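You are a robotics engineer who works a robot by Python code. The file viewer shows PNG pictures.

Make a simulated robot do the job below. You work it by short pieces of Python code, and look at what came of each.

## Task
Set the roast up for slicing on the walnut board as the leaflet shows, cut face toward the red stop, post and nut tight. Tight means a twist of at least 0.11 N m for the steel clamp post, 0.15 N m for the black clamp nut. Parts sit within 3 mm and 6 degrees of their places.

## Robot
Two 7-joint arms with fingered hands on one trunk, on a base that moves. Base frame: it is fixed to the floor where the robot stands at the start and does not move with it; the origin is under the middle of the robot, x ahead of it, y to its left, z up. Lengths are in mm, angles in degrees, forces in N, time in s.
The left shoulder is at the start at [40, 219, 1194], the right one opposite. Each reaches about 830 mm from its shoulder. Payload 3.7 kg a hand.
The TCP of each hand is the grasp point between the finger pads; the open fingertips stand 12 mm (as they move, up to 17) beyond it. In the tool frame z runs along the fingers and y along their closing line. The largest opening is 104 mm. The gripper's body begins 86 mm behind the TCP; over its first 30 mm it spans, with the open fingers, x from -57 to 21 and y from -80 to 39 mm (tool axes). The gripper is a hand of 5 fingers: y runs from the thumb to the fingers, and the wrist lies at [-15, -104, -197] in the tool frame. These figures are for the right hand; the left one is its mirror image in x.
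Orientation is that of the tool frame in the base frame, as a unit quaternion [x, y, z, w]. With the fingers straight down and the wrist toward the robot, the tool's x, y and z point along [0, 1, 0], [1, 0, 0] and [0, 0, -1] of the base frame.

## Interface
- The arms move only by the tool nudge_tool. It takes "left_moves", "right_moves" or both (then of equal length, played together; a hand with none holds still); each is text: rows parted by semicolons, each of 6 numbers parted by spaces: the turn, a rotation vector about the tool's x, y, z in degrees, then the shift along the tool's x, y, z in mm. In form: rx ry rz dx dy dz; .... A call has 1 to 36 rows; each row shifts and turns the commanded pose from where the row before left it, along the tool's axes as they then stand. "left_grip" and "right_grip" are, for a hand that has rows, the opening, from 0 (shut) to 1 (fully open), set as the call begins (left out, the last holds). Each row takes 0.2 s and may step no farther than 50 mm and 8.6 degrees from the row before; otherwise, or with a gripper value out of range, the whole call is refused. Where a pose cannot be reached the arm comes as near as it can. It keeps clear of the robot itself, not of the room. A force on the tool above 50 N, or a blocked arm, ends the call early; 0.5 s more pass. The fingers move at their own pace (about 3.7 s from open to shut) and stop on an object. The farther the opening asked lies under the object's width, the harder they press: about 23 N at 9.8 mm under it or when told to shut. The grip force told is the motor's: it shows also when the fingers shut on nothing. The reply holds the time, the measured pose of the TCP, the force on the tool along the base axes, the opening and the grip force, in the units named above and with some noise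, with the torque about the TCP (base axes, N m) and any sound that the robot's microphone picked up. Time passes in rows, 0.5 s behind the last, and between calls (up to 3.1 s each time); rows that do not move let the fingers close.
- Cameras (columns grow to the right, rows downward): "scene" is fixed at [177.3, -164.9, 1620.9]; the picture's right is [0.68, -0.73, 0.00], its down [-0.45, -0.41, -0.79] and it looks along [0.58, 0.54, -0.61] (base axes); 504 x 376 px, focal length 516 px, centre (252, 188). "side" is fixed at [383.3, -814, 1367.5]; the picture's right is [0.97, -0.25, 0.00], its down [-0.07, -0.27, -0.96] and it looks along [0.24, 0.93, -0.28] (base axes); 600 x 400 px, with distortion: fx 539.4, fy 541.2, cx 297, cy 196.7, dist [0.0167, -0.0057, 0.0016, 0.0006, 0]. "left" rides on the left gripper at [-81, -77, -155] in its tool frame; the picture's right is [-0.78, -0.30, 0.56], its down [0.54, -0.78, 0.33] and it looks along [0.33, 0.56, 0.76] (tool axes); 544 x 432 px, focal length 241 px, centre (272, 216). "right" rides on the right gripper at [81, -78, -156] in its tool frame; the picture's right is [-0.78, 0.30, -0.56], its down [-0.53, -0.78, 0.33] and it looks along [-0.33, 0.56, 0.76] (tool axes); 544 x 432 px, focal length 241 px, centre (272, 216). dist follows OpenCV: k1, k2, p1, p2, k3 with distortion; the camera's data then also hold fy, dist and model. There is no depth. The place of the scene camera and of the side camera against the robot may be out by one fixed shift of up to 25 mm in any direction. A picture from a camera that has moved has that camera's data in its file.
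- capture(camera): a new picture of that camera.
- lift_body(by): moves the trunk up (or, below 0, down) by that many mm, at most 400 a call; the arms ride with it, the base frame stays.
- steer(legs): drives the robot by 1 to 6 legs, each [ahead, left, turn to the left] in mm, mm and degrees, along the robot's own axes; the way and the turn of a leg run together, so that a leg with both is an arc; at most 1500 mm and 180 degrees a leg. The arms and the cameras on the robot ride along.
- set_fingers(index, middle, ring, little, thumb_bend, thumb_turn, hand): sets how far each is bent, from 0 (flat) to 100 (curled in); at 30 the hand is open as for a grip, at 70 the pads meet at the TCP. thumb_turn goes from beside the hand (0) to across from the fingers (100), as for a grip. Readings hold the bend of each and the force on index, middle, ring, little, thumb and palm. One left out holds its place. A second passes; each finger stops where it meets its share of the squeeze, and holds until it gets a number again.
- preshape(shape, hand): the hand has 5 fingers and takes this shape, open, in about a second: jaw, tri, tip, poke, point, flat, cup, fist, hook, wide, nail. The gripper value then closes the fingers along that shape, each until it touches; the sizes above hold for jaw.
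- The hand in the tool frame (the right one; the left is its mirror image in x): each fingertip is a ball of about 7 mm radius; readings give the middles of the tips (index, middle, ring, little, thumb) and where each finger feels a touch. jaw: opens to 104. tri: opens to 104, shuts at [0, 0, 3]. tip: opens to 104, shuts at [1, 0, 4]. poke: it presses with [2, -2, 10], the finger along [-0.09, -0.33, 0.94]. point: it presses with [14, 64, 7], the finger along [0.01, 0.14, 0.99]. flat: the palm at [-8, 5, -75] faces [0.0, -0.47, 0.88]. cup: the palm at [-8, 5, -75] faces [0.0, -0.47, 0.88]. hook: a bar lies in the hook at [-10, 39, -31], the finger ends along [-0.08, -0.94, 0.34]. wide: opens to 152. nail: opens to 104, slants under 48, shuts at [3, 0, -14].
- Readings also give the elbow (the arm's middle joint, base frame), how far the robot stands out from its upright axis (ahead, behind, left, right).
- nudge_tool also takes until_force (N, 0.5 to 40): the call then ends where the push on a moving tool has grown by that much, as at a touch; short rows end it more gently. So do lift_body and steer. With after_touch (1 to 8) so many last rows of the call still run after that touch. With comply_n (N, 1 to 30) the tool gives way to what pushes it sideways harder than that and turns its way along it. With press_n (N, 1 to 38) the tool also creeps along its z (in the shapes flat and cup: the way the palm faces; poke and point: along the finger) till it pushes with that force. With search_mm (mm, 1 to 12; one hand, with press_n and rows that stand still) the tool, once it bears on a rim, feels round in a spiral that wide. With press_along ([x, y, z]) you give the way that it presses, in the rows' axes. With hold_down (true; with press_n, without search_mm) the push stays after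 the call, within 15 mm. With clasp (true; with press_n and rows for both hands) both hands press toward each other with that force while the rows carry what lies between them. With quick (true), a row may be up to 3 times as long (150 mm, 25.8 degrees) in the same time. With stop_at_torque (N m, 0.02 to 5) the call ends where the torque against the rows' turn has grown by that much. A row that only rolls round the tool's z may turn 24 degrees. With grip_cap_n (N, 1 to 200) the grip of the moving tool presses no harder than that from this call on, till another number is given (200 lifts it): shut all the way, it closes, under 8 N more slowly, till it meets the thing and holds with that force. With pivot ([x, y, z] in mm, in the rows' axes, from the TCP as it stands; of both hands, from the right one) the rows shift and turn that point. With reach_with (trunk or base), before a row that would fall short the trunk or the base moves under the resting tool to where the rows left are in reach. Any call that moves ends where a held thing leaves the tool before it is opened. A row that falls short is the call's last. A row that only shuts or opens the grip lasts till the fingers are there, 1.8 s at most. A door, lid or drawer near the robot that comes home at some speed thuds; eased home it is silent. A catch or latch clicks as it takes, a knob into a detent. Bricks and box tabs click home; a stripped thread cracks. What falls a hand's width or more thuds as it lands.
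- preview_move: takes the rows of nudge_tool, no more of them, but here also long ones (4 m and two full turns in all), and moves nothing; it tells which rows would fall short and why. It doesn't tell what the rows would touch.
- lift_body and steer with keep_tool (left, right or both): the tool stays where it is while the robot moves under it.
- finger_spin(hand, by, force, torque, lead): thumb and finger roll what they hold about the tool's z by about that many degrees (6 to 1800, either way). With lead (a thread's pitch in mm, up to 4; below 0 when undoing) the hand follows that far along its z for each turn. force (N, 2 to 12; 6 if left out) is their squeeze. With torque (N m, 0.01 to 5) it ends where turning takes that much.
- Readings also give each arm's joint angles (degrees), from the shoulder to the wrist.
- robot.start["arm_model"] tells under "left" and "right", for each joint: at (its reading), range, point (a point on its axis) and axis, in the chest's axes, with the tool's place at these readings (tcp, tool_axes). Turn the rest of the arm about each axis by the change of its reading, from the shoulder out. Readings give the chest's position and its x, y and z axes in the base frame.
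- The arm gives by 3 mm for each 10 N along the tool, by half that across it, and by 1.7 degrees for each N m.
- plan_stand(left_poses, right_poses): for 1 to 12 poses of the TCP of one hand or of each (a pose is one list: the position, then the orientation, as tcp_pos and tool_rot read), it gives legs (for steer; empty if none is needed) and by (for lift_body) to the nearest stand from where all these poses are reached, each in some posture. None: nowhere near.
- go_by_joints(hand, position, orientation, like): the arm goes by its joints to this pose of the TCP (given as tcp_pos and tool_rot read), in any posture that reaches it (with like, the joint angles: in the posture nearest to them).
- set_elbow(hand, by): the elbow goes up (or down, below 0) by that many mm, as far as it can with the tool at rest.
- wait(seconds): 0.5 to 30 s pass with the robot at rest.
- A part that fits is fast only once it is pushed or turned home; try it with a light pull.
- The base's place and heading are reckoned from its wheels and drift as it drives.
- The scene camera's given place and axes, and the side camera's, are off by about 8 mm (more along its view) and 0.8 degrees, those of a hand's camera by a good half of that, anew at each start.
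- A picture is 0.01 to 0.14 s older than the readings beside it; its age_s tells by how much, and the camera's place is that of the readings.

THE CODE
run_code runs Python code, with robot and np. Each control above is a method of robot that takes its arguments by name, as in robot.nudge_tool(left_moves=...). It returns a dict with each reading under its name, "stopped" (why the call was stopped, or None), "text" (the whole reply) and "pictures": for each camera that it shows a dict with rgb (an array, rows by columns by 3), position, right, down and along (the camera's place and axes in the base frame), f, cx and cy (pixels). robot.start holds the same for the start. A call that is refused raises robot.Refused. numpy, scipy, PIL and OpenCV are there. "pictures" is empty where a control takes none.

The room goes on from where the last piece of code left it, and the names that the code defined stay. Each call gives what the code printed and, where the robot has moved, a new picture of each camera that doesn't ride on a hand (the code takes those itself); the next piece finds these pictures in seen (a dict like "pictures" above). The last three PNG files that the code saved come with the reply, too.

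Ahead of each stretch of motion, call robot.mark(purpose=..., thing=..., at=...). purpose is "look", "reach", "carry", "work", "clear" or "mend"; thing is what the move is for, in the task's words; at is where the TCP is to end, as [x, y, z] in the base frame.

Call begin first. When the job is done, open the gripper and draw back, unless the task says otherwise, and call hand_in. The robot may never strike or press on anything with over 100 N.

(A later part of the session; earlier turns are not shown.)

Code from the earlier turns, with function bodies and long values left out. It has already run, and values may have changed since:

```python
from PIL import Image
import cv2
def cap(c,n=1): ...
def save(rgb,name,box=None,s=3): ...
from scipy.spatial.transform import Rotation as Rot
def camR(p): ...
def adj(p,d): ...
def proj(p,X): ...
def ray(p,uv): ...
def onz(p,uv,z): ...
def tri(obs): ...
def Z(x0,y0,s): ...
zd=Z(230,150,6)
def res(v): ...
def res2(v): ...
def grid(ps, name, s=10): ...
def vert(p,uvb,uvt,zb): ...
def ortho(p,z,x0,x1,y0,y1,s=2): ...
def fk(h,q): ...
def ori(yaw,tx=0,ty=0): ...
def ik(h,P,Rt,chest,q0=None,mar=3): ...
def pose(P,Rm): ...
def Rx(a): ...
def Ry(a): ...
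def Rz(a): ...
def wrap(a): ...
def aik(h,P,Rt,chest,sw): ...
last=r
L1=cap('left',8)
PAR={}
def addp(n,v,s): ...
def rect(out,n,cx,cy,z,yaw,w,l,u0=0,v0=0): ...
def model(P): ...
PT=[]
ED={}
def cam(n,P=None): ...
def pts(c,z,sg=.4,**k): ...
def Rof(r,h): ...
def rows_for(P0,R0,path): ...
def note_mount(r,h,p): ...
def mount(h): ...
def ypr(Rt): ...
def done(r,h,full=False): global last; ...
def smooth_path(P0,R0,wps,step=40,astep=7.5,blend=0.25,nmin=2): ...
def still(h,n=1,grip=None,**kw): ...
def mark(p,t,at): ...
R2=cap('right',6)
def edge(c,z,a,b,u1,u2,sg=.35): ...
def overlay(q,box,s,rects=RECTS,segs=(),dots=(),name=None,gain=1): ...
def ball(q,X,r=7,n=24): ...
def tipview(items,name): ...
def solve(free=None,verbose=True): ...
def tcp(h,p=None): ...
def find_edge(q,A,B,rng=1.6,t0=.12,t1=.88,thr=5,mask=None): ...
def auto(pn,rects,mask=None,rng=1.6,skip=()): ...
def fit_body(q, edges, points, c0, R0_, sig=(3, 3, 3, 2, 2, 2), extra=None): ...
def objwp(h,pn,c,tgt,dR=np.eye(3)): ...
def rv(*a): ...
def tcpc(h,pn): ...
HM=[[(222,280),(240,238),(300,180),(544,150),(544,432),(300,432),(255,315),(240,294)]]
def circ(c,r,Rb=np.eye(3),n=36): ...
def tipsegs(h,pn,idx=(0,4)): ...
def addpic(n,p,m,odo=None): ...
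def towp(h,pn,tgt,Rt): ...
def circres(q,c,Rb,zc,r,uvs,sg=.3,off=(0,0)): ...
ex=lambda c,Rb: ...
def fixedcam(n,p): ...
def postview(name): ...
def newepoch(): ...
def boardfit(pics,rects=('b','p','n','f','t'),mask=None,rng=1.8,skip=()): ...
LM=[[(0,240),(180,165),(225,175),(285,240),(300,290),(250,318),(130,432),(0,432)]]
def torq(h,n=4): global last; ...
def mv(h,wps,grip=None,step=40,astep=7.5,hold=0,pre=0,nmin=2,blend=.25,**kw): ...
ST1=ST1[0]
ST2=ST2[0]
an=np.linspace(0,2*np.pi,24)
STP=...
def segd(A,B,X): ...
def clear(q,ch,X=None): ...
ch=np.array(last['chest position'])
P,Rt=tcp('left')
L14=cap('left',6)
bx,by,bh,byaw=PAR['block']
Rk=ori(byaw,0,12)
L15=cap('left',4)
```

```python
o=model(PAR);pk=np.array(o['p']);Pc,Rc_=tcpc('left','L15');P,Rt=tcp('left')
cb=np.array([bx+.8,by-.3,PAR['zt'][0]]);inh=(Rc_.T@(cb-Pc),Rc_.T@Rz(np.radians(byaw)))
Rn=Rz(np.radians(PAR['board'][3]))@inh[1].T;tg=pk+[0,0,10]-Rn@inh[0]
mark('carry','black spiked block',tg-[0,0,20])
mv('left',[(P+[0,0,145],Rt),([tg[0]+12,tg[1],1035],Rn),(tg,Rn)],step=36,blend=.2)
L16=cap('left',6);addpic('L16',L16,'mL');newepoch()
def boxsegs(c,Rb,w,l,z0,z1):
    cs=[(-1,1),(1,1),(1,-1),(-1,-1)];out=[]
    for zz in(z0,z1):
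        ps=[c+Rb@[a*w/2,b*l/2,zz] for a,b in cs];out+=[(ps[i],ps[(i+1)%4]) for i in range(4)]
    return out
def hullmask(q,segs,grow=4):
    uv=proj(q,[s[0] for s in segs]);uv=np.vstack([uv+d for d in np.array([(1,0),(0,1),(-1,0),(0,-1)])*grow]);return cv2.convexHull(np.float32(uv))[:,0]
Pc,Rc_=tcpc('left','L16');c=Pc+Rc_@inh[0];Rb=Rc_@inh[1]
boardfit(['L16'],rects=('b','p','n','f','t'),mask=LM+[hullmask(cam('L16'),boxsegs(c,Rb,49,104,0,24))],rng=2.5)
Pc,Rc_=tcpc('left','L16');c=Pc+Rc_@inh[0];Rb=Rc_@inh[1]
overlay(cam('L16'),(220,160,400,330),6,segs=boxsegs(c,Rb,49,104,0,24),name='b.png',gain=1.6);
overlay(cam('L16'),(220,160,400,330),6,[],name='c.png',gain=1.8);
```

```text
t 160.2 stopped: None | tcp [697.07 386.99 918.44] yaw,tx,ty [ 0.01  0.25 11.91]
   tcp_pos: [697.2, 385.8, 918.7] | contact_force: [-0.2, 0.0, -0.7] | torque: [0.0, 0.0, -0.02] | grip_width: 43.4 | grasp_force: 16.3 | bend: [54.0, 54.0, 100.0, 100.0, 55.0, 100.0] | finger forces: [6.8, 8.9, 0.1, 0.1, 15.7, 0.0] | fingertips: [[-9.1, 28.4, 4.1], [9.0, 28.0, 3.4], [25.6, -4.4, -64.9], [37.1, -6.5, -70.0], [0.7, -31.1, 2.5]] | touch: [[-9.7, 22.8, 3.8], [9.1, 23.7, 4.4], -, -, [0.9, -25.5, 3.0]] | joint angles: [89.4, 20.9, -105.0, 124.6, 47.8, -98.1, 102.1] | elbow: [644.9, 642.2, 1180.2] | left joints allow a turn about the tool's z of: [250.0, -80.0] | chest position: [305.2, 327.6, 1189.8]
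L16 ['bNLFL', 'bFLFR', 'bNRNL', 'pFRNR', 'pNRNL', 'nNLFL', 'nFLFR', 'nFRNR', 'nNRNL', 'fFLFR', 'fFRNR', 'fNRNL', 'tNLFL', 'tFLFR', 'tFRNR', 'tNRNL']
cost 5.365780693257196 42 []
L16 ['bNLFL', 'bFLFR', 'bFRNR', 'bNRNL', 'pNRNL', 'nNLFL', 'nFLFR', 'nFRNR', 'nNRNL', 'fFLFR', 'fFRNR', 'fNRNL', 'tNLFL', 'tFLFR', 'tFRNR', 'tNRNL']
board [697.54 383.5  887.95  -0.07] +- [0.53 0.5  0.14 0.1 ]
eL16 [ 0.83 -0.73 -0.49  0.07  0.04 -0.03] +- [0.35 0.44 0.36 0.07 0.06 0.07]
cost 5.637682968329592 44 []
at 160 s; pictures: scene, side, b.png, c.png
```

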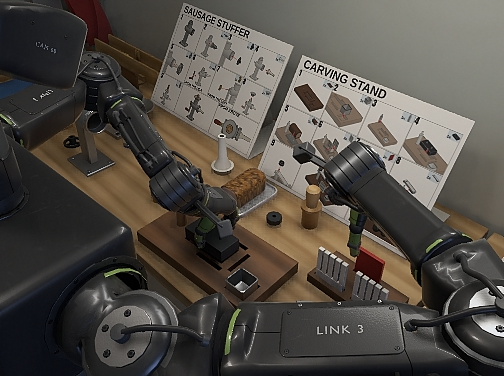

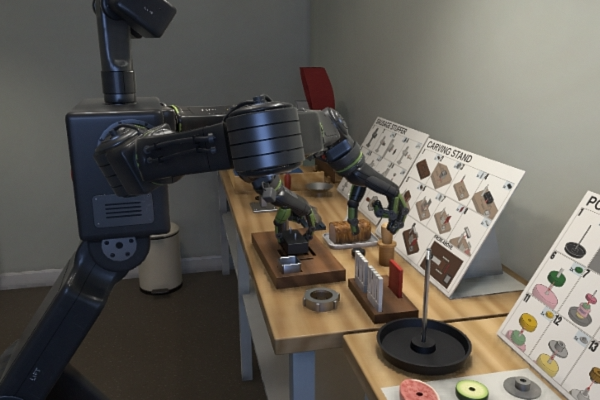

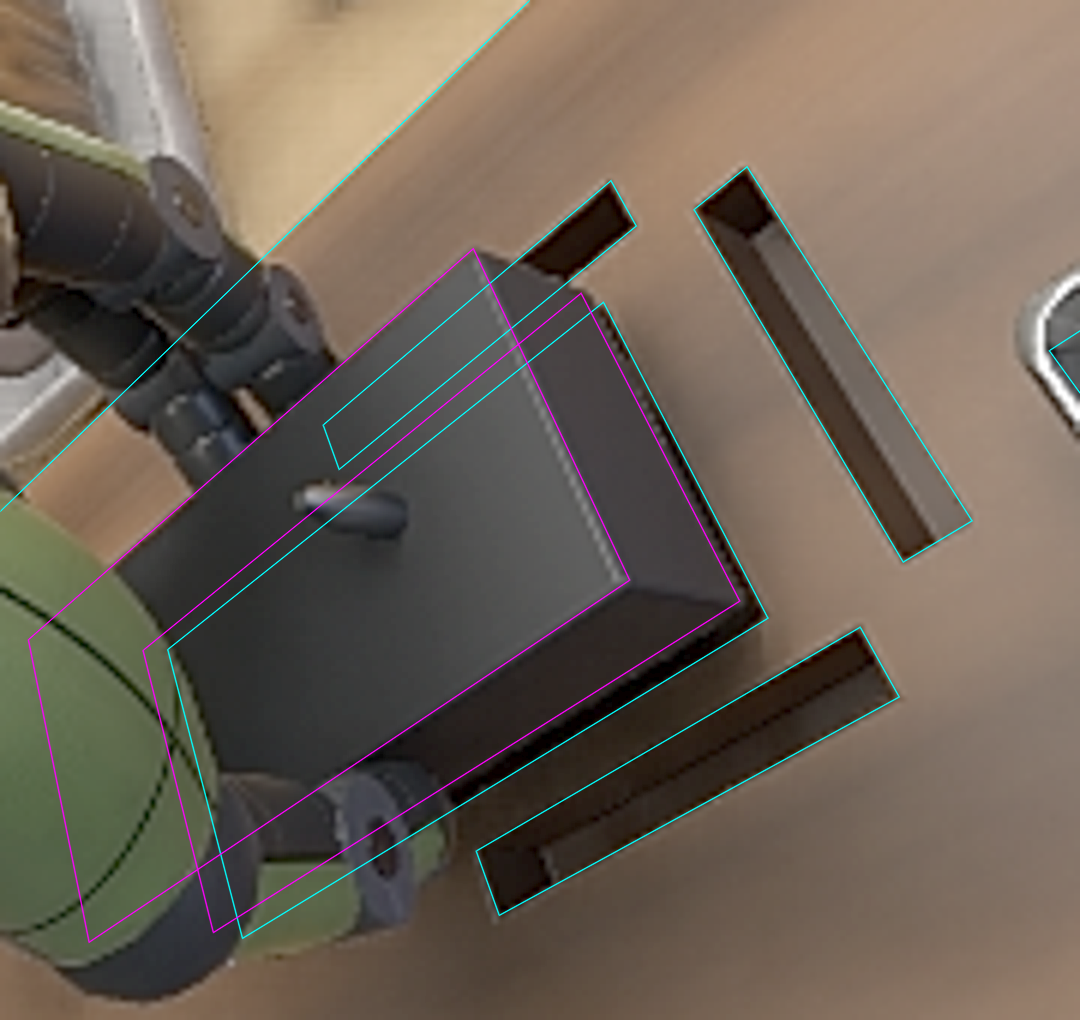

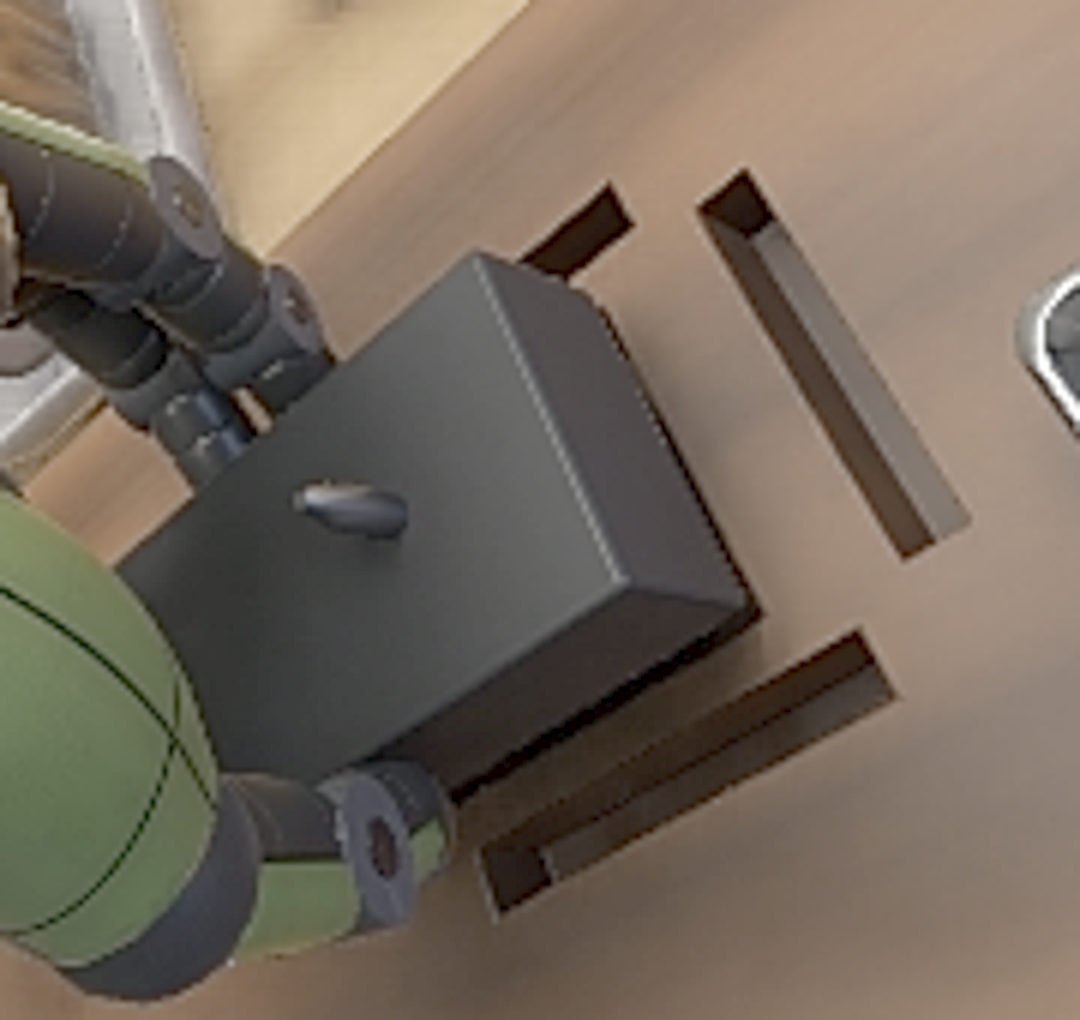

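```python
z=Z(220,160,6);w,l,h=24.5,51.8,24
E=[((w,l,h),(w,-l,h),z(135,553),z(460,262)),((w,-l,h),(-w,-l,h),z(487,277),z(619,560)),((w,-l,0),(-w,-l,0),z(600,318),z(735,580)),((-w,-l,h),(-w,l,h),z(600,601),z(350,768)),((-w,-l,0),(-w,l,0),z(720,617),z(470,782))]
c,Rb=fit_body(cam('L16'),E,[((0,-24.6,h+16.4),z(301,499))],c,Rb,(1,1,.5,1,1,1));o=model(PAR);pk=np.array(o['p']);print(pk)
inh=(Rc_.T@(c-Pc),Rc_.T@Rb)
dR=Rz(np.radians(PAR['board'][3]))@Rb.T
mv('left',[objwp('left','L16',c,pk+[0,0,3.5],dR)],step=4)
def recheck(h,name,dims,rects=('b','n','f','t'),mask=None):
    p=cap(h,4);addpic(name,p,'mL' if h=='left' else 'mR');PT.clear();ED.clear()
    for it in range(2):
        Pc,Rc_=tcpc(h,name);c=Pc+Rc_@inh[0];Rb=Rc_@inh[1]
        auto(name,rects,(LM if h=='left' else HM)+[hullmask(cam(name),boxsegs(c,Rb,*dims))]+([hullmask(cam(name),m) for m in mask] if mask else []),2.2)
        solve(free=['e'+name],verbose=False)
    Pc,Rc_=tcpc(h,name);c=Pc+Rc_@inh[0];Rb=Rc_@inh[1];print('obj',c,Rot.from_matrix(Rb).as_rotvec(degrees=True));return c,Rb
c,Rb=recheck('left','L17',(49,103.6,0,24))
overlay(cam('L17'),(220,160,400,330),6,segs=boxsegs(c,Rb,49,103.6,0,24),name='b.png',gain=1.6);
```

```text
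fit [695.65 390.06 896.82] rot [-0.85  1.23  0.3 ] sd [0.29 0.31 0.4  0.38 0.37 0.26] res [-0.39  0.04  0.93  0.59 -0.4  -0.94 -0.77  0.8   0.26 -1.78  0.16  1.16 -1.   -1.13  0.2  -0.8   1.08  0.16]
[697.56 393.45 887.95]
t 161.7 stopped: None | tcp [699.9  392.24 913.  ] yaw,tx,ty [-0.14 -1.25 12.61]
   tcp_pos: [700.3, 393.2, 912.8] | contact_force: [-0.5, 0.1, -1.0] | torque: [0.0, -0.01, 0.02] | grip_width: 42.4 | grasp_force: 16.0 | bend: [54.0, 54.0, 100.0, 100.0, 53.0, 100.0] | finger forces: [6.9, 8.5, 0.1, 0.0, 15.4, 0.0] | fingertips: [[-9.1, 28.4, 4.1], [9.0, 28.0, 3.4], [25.6, -4.4, -64.9], [37.1, -6.5, -70.0], [0.7, -31.1, 2.5]] | touch: [[-9.0, 22.4, 3.6], [9.2, 23.8, 4.4], -, -, [0.8, -27.3, 2.7]] | joint angles: [88.7, 21.2, -106.5, 125.0, 45.0, -98.3, 102.2] | elbow: [645.7, 643.2, 1177.7] | left joints allow a turn about the tool's z of: [250.0, -70.0] | chest position: [304.4, 328.2, 1190.1]
L17 ['bNLFL', 'bFLFR', 'bFRNR', 'bNRNL', 'nNLFL', 'nFLFR', 'nFRNR', 'nNRNL', 'fFLFR', 'fFRNR', 'fNRNL', 'tNLFL', 'tFLFR', 'tFRNR', 'tNRNL']
cost 6.567359565458208 36 []
L17 ['bNLFL', 'bFLFR', 'bFRNR', 'bNRNL', 'nNLFL', 'nFLFR', 'nFRNR', 'nNRNL', 'fFLFR', 'fFRNR', 'fNRNL', 'tNLFL', 'tFLFR', 'tFRNR', 'tNRNL']
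cost 6.424292519367506 36 []
obj [698.62 395.42 892.  ] [-0.11 -0.22 -0.17]
at 162 s; pictures: scene, side, b.png
```

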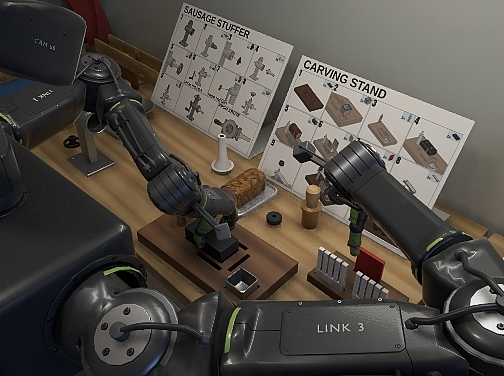

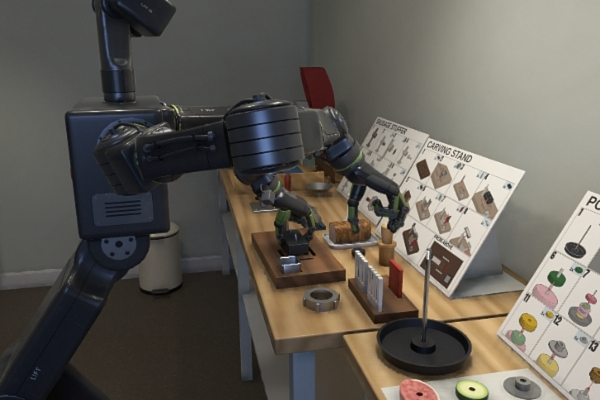

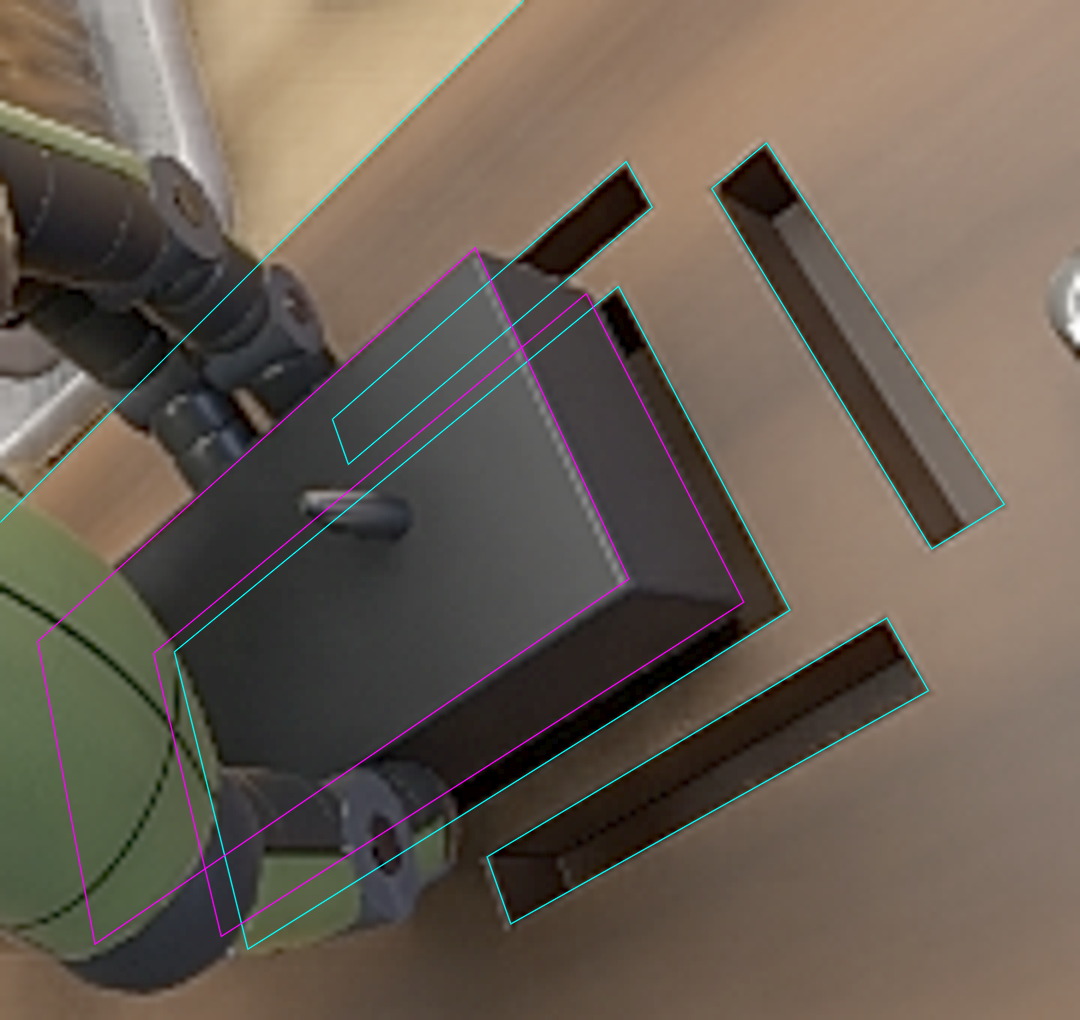

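```python
mv('left',[objwp('left','L17',c,pk+[.15,0,2]),objwp('left','L17',c,pk+[.15,0,-14])],step=3,until_force=3,blend=.05)
c,Rb=recheck('left','L18',(49,103.6,0,24))
overlay(cam('L18'),(220,160,400,330),6,segs=boxsegs(c,Rb,49,103.6,0,24),name='b.png',gain=1.6);
```

```text
t 163.4 stopped: stopped in row 6 (left hand): the force on the tool changed by as much as was asked; the commanded pose now lies on the row's line, as far along as the tool got | tcp [698.66 391.05 903.66] yaw,tx,ty [-0.07 -1.3  12.61]
   tcp_pos: [699.0, 391.1, 904.0] | contact_force: [0.7, 0.2, 0.7] | torque: [-0.03, -0.02, -0.02] | grip_width: 42.6 | grasp_force: 16.0 | bend: [54.0, 54.0, 100.0, 100.0, 53.0, 100.0] | finger forces: [8.9, 8.0, 0.0, 0.0, 15.5, 0.1] | fingertips: [[-9.1, 28.4, 4.1], [9.0, 28.0, 3.4], [25.6, -4.4, -64.9], [37.1, -6.5, -70.0], [0.1, -33.0, 2.4]] | touch: [[-10.3, 24.5, 4.4], [9.0, 23.1, 4.0], -, -, [-0.3, -27.4, 3.2]] | joint angles: [87.4, 20.7, -107.3, 124.5, 43.4, -98.2, 102.8] | elbow: [645.4, 644.3, 1169.3] | left joints allow a turn about the tool's z of: [260.0, -70.0] | chest position: [304.2, 328.3, 1190.1] | stopped in row 6 (left hand): the force on the tool changed by as much as was asked; the commanded pose now lies on the row's line, as far along as the tool got
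L18 ['bNLFL', 'bFLFR', 'bFRNR', 'bNRNL', 'nNLFL', 'nFLFR', 'nFRNR', 'nNRNL', 'fFLFR', 'fFRNR', 'fNRNL', 'tNLFL', 'tFLFR', 'tFRNR', 'tNRNL']
cost 7.241546775475055 36 []
L18 ['bNLFL', 'bFLFR', 'bFRNR', 'bNRNL', 'nNLFL', 'nFLFR', 'nFRNR', 'nNRNL', 'fFLFR', 'fFRNR', 'fNRNL', 'tNLFL', 'tFLFR', 'tFRNR', 'tNRNL']
cost 7.230890220319371 36 []
obj [697.37 394.04 882.59] [-0.14 -0.27 -0.16]
at 163 s; pictures: scene, side, b.png
```

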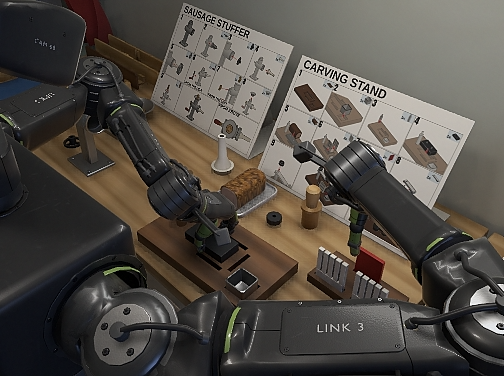

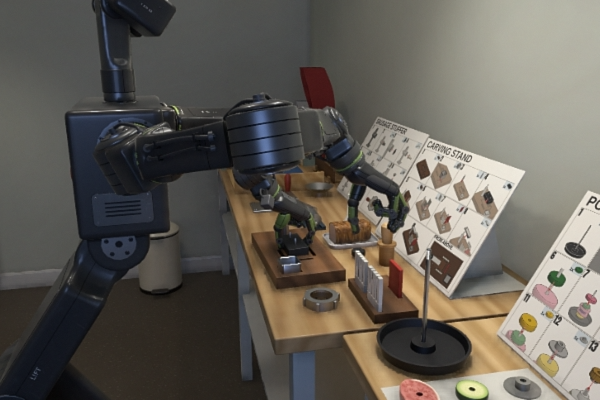

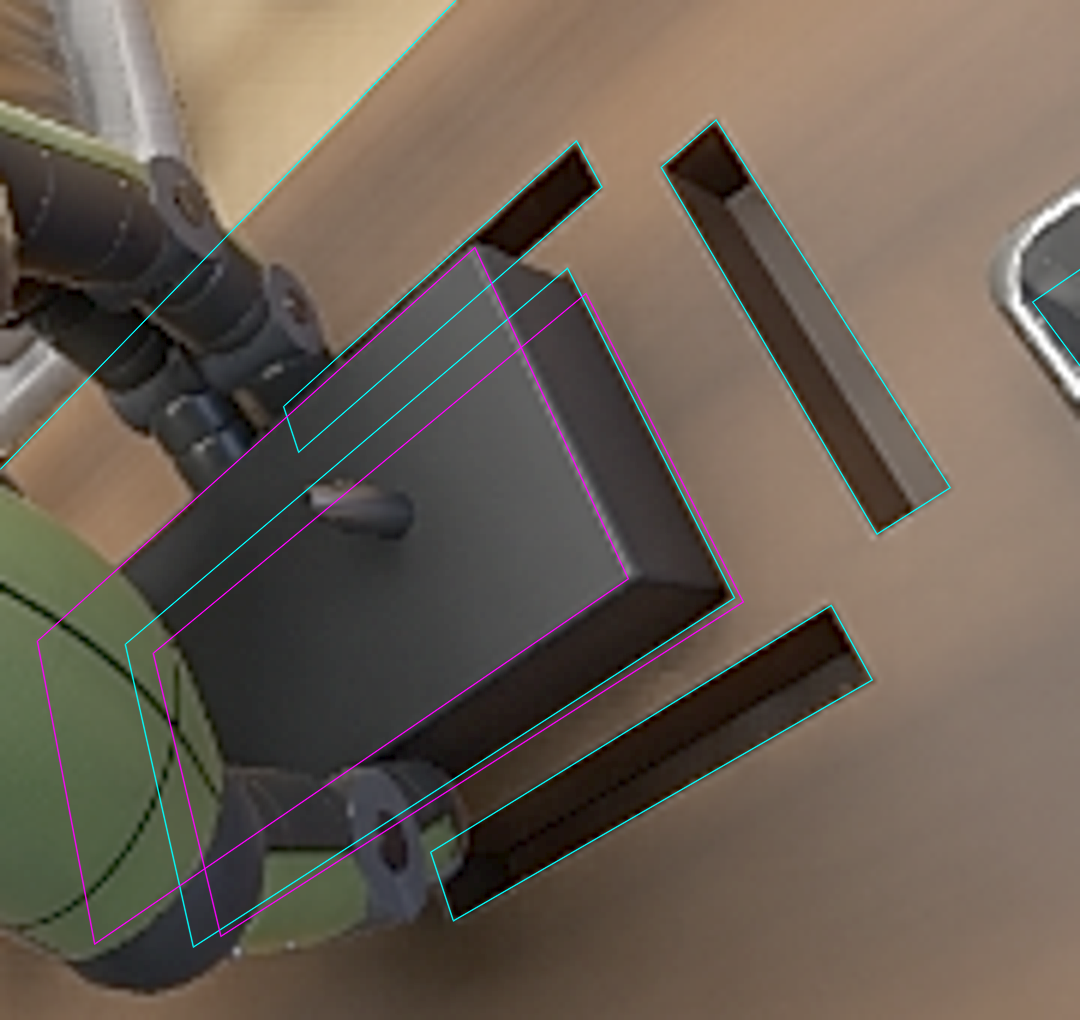

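```python
def autobody(q,c,Rb,edges,rng=2.5,mask=None):
    E=[]
    for A,B in edges:
        e=find_edge(q,c+Rb@np.array(A,float),c+Rb@np.array(B,float),rng,t0=.05,t1=.95,thr=3,mask=mask)
        if e:E.append((A,B,e[0][0],e[0][1]))
        else:print('miss',A,B)
    return E
E=autobody(cam('L18'),c,Rb,[((w,l,h),(w,-l,h)),((-w,-l,h),(-w,l,h))],mask=LM)
E.append(((w,-l,h),(-w,-l,h),z(493,270),z(628,558)))
c2,Rb2=fit_body(cam('L18'),E,[((0,-24.6,h+16.4),z(313,494))],c,Rb,(1,1,2,5,2,1))
S18=cap('scene',8);D18=cap('side',8)
Image.fromarray(np.hstack([overlay(fixedcam('S',S18),(175,210,255,280),9,[],gain=1.8),overlay(fixedcam('D',D18),(265,215,325,275),10.5,[],gain=1.8)])).save('c.png')
overlay(cam('L18'),(220,160,400,330),6,[],segs=boxsegs(c2,Rb2,49,103.6,0,24),name='b.png',gain=1.8);
```

```text
fit [699.02 392.86 883.6 ] rot [ 0.51 -2.97 -0.83] sd [0.67 0.75 0.97 1.15 0.57 0.46] res [-0.82 -1.47  0.07 -1.6   0.04  1.87 -2.75  1.32  1.65 -1.18  0.5   0.13 -1.35 -0.66]
at 163 s; pictures: c.png, b.png
```

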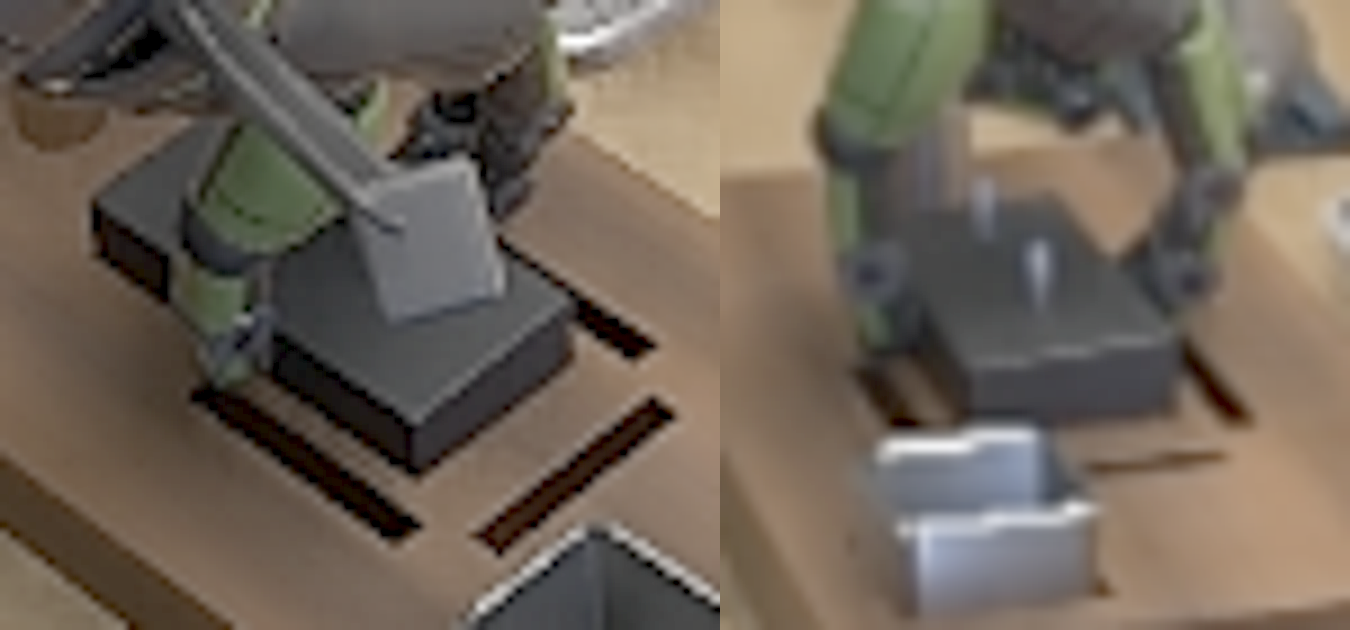

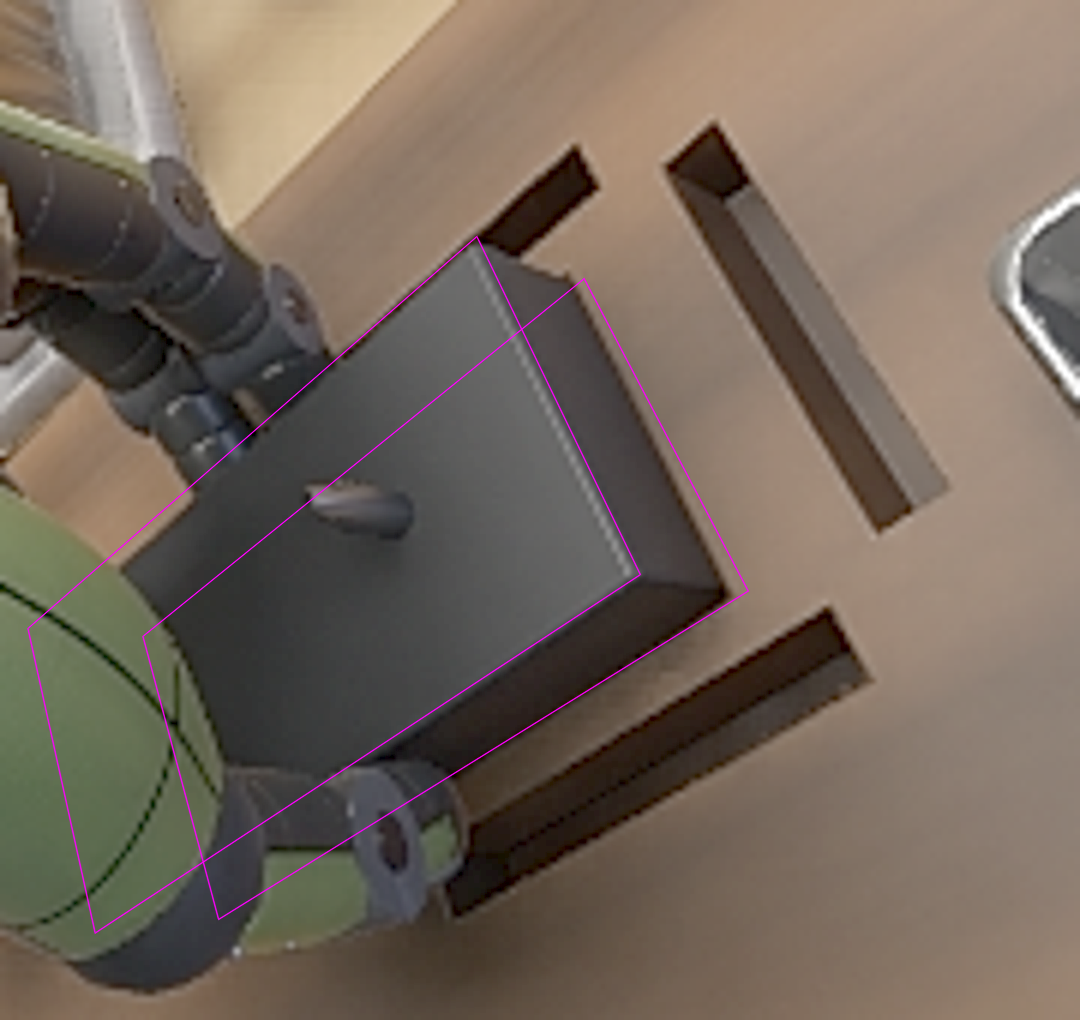

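```python
mv('left',[objwp('left','L18',c,c+[.2,-.4,-5],rv(0,1.5,0))],step=2.5,until_force=7)
c,Rb=recheck('left','L19',(49,103.6,0,24))
overlay(cam('L19'),(220,160,400,330),6,segs=boxsegs(c,Rb,49,103.6,0,24),name='b.png',gain=1.6);
```

```text
t 164.8 stopped: stopped in row 4 (left hand): the force on the tool changed by as much as was asked; the commanded pose now lies on the row's line, as far along as the tool got | tcp [699.79 390.89 905.15] yaw,tx,ty [-0.27 -0.86 12.7 ]
   tcp_pos: [700.1, 390.7, 904.6] | contact_force: [0.8, -1.3, -0.6] | torque: [-0.05, -0.04, -0.01] | grip_width: 41.7 | grasp_force: 15.2 | bend: [54.0, 54.0, 100.0, 100.0, 53.0, 100.0] | finger forces: [7.9, 8.7, 0.0, 0.0, 15.6, 0.1] | fingertips: [[-9.1, 28.4, 4.1], [9.0, 28.0, 3.4], [25.6, -4.4, -64.9], [37.1, -6.5, -70.0], [0.1, -33.0, 2.4]] | touch: [[-8.9, 24.3, 6.8], [8.4, 23.5, 3.6], -, -, [-0.3, -27.1, 2.9]] | joint angles: [87.4, 20.7, -106.9, 124.1, 44.0, -98.0, 102.2] | elbow: [645.4, 644.3, 1169.3] | left joints allow a turn about the tool's z of: [250.0, -80.0] | chest position: [304.1, 328.2, 1190.0] | stopped in row 4 (left hand): the force on the tool changed by as much as was asked; the commanded pose now lies on the row's line, as far along as the tool got
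L19 ['bNLFL', 'bFLFR', 'nNLFL', 'nFLFR', 'nFRNR', 'nNRNL', 'fFLFR', 'fFRNR', 'fNRNL', 'tNLFL', 'tFLFR', 'tFRNR', 'tNRNL']
cost 9.45592281779001 32 []
L19 ['bNLFL', 'bFLFR', 'bFRNR', 'bNRNL', 'nNLFL', 'nFLFR', 'nFRNR', 'nNRNL', 'fFLFR', 'fFRNR', 'fNRNL', 'tNLFL', 'tFLFR', 'tFRNR', 'tNRNL']
cost 10.374162532705855 36 []
obj [697.62 393.4  883.29] [-0.11  0.22 -0.21]
at 165 s; pictures: scene, side, b.png
```

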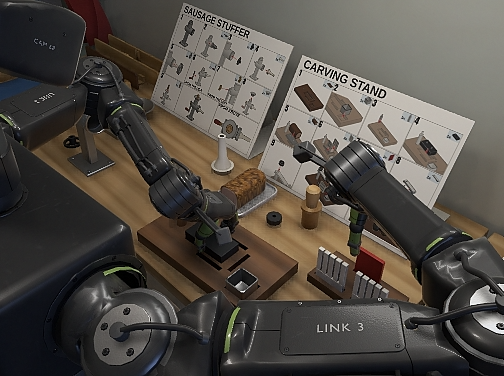

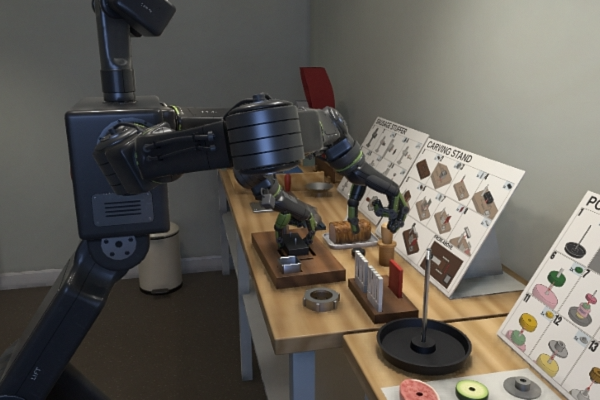

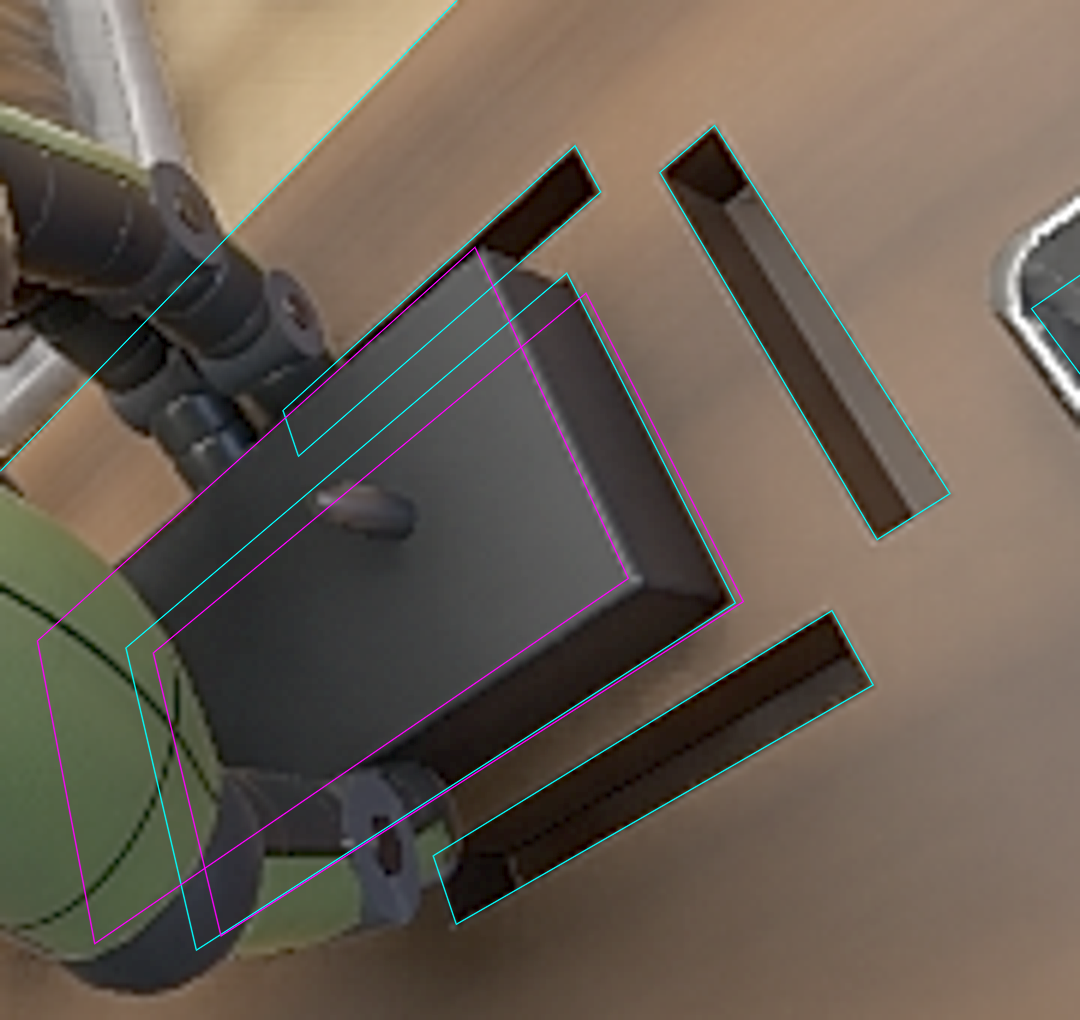

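```python
S19=cap('scene',10);D19=cap('side',10)
sg=boxsegs(c,Rb,49,103.6,24,24)[:4]
Image.fromarray(np.hstack([overlay(fixedcam('S',S19),(178,215,248,275),10,[],gain=1.8),overlay(fixedcam('S',S19),(178,215,248,275),10,['p','n','t'],segs=sg,gain=1.8)])).save('b.png')
Image.fromarray(np.hstack([overlay(fixedcam('D',D19),(270,220,320,265),14,[],gain=1.8),overlay(fixedcam('D',D19),(270,220,320,265),14,['p','n','t'],segs=sg,dots=[c+Rb@[0,24.6,40.4],c+Rb@[0,-24.6,40.4]],gain=1.8)])).save('c.png')
Image.fromarray(np.hstack([overlay(L1,(355,35,435,105),9,[],gain=1.2),overlay(R2,(100,55,200,175),5.25,[],gain=1.4)])).save('a.png')
```

```text
at 165 s; pictures: b.png, c.png, a.png
```

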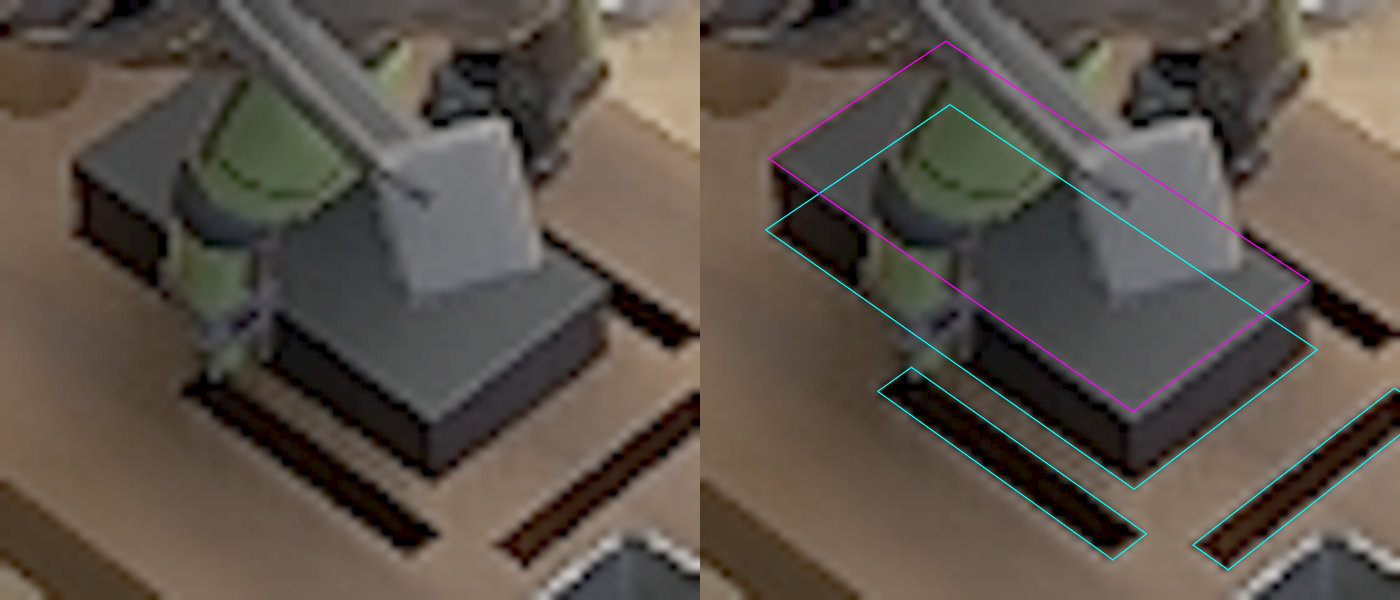

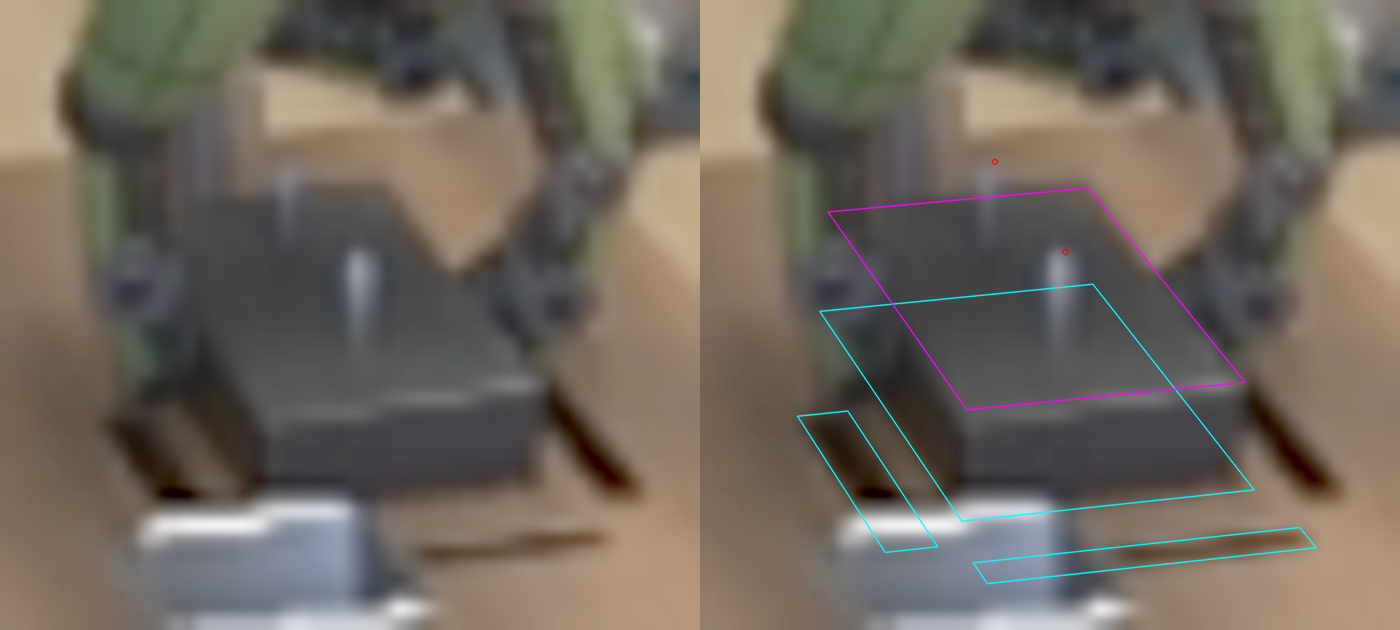

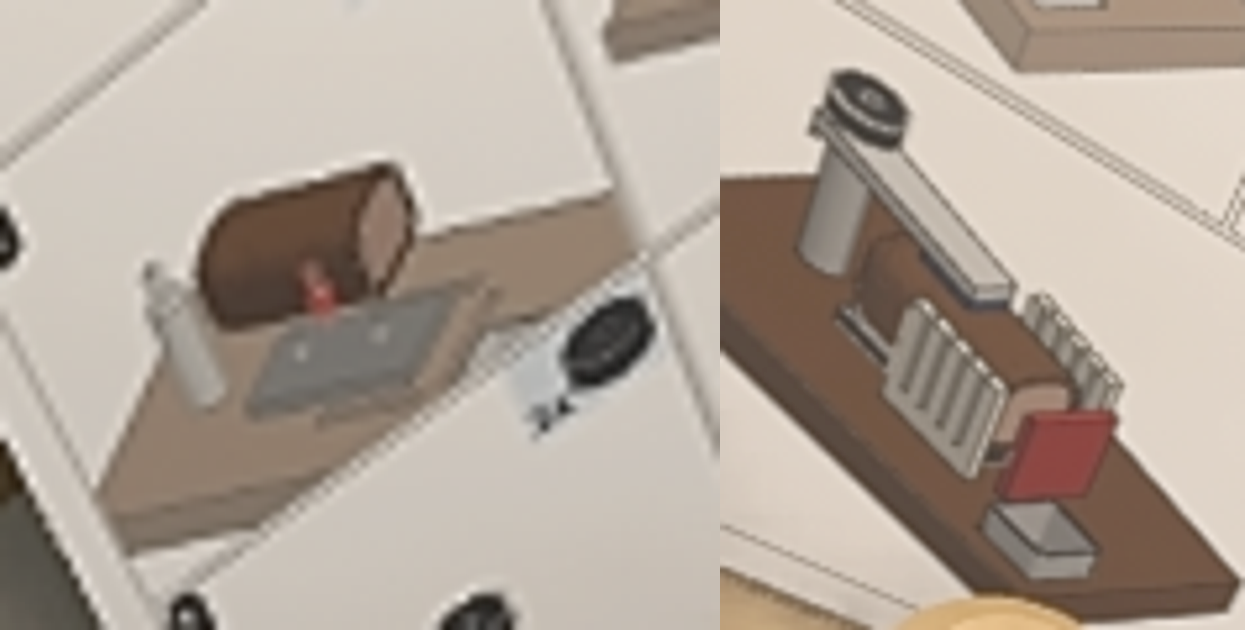

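```python
mark('work','black spiked block',[pk[0],pk[1],908])
P,Rt=tcp('left')
mv('left',[([pk[0]+.5,pk[1],926],ori(0))],grip=55,pre=2,step=10,astep=5)
still('left',1,grip=0,grip_cap_n=16)
mv('left',[([pk[0]+.5,pk[1],916],ori(0))],step=5,until_force=4)
still('left',8,press_n=25)
L20=cap('left',4);addpic('L20',L20,'mL');newepoch();cb=pk+[0,0,-14]
boardfit(['L20'],rects=('b','n','f','t'),mask=LM+[hullmask(cam('L20'),boxsegs(cb,np.eye(3),49,104,14,30))],rng=2.2);o=model(PAR);pk=np.array(o['p']);cb=pk+[0,0,-14]
overlay(cam('L20'),(220,160,400,330),6,segs=boxsegs(cb,np.eye(3),49,103.6,24,24),dots=[cb+[0,-24.6,40.4]],name='b.png',gain=1.6);
```

```text
t 167.2 stopped: None | tcp [697.44 393.74 925.69] yaw,tx,ty [-0.13  0.9   0.41]
   tcp_pos: [697.4, 394.0, 925.1] | contact_force: [0.1, 0.1, -0.2] | torque: [0.0, 0.01, 0.04] | grip_width: 55.7 | grasp_force: 0.0 | bend: [48.0, 49.0, 95.0, 96.0, 49.0, 100.0] | finger forces: [0.0, 0.0, 0.0, 0.0, 0.0, 0.1] | fingertips: [[-9.3, 35.4, 3.6], [8.9, 34.3, 4.5], [25.4, -6.3, -55.1], [37.0, -8.1, -61.5], [0.3, -35.2, 2.6]] | joint angles: [86.9, 31.3, -101.7, 129.9, 43.8, -89.0, 102.5] | elbow: [620.7, 697.3, 1169.4] | left joints allow a turn about the tool's z of: [250.0, -80.0] | chest position: [304.3, 328.4, 1190.1]
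t 169.5 stopped: None | tcp [697.35 393.87 925.66] yaw,tx,ty [-0.17  0.9   0.42]
   tcp_pos: [697.3, 394.2, 925.1] | contact_force: [0.2, 0.4, 0.4] | mean force: [0.0, -0.07, -0.26] | torque: [-0.01, 0.0, 0.02] | grip_width: 0.0 | grasp_force: 15.3 | bend: [70.0, 71.0, 95.0, 96.0, 70.0, 100.0] | finger forces: [0.0, 0.1, 0.0, 0.0, 0.0, 0.1] | fingertips: [[-9.5, 2.4, 4.6], [8.9, 3.6, 2.3], [25.4, -6.3, -55.1], [35.7, -9.5, -62.0], [-0.5, -6.1, 2.5]] | joint angles: [86.9, 31.2, -101.7, 129.9, 43.8, -89.0, 102.5] | elbow: [624.2, 695.4, 1171.3] | left joints allow a turn about the tool's z of: [250.0, -80.0] | chest position: [304.2, 328.5, 1190.1]
t 170.8 stopped: None | tcp [696.98 393.22 915.33] yaw,tx,ty [ 0.39  0.39 -0.24]
   tcp_pos: [696.9, 393.7, 915.3] | contact_force: [0.1, 1.0, 0.3] | torque: [-0.01, 0.04, 0.02] | grip_width: 0.0 | grasp_force: 3.2 | bend: [70.0, 71.0, 99.0, 100.0, 70.0, 100.0] | finger forces: [0.0, 0.0, 0.0, 0.1, 0.0, 0.0] | fingertips: [[-9.5, 2.4, 4.6], [9.5, 2.3, 3.5], [25.0, -6.3, -60.8], [35.3, -7.5, -66.7], [0.1, -5.4, 2.7]] | joint angles: [85.3, 31.3, -102.6, 129.7, 41.1, -88.6, 103.7] | elbow: [622.4, 697.6, 1165.5] | left joints allow a turn about the tool's z of: [70.0, -80.0] | chest position: [304.2, 328.5, 1190.1]
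t 172.6 stopped: None | tcp [697.98 391.83 911.09] yaw,tx,ty [ 0.33 -0.41 -0.85]
   tcp_pos: [698.1, 391.8, 911.0] | contact_force: [-2.9, 1.8, 26.3] | mean force: [-2.96, 1.36, 19.36] | torque: [-0.05, 0.09, 0.02] | grip_width: 0.0 | grasp_force: 15.8 | bend: [71.0, 72.0, 100.0, 100.0, 72.0, 100.0] | finger forces: [19.1, 0.0, 0.0, 0.1, 31.5, 0.0] | fingertips: [[-7.5, -0.3, 2.2], [9.9, 0.9, 2.6], [24.9, -4.5, -65.7], [37.2, -6.1, -70.7], [0.7, -3.6, 2.0]] | touch: [[-5.0, 1.9, 6.6], -, -, -, [-1.7, -4.1, 5.7]] | joint angles: [84.3, 31.3, -102.9, 129.1, 39.2, -88.0, 103.7] | elbow: [619.9, 696.6, 1157.9] | left joints allow a turn about the tool's z of: [70.0, -80.0] | chest position: [301.8, 328.7, 1189.7]
L20 ['bNLFL', 'bFLFR', 'bFRNR', 'bNRNL', 'nNLFL', 'nFLFR', 'nFRNR', 'nNRNL', 'fFLFR', 'fFRNR', 'fNRNL', 'tNLFL', 'tFLFR', 'tFRNR', 'tNRNL']
cost 7.2619895771129865 40 []
L20 ['bNLFL', 'bFLFR', 'bFRNR', 'bNRNL', 'nNLFL', 'nFLFR', 'nFRNR', 'nNRNL', 'fFLFR', 'fFRNR', 'fNRNL', 'tNLFL', 'tFLFR', 'tFRNR', 'tNRNL']
board [697.43 383.86 887.97  -0.04] +- [0.52 0.51 0.14 0.1 ]
eL20 [ 0.11 -0.25  0.33 -0.07  0.05  0.04] +- [0.39 0.43 0.33 0.07 0.07 0.07]
cost 7.275382372070621 40 []
at 173 s; pictures: scene, side, b.png
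```

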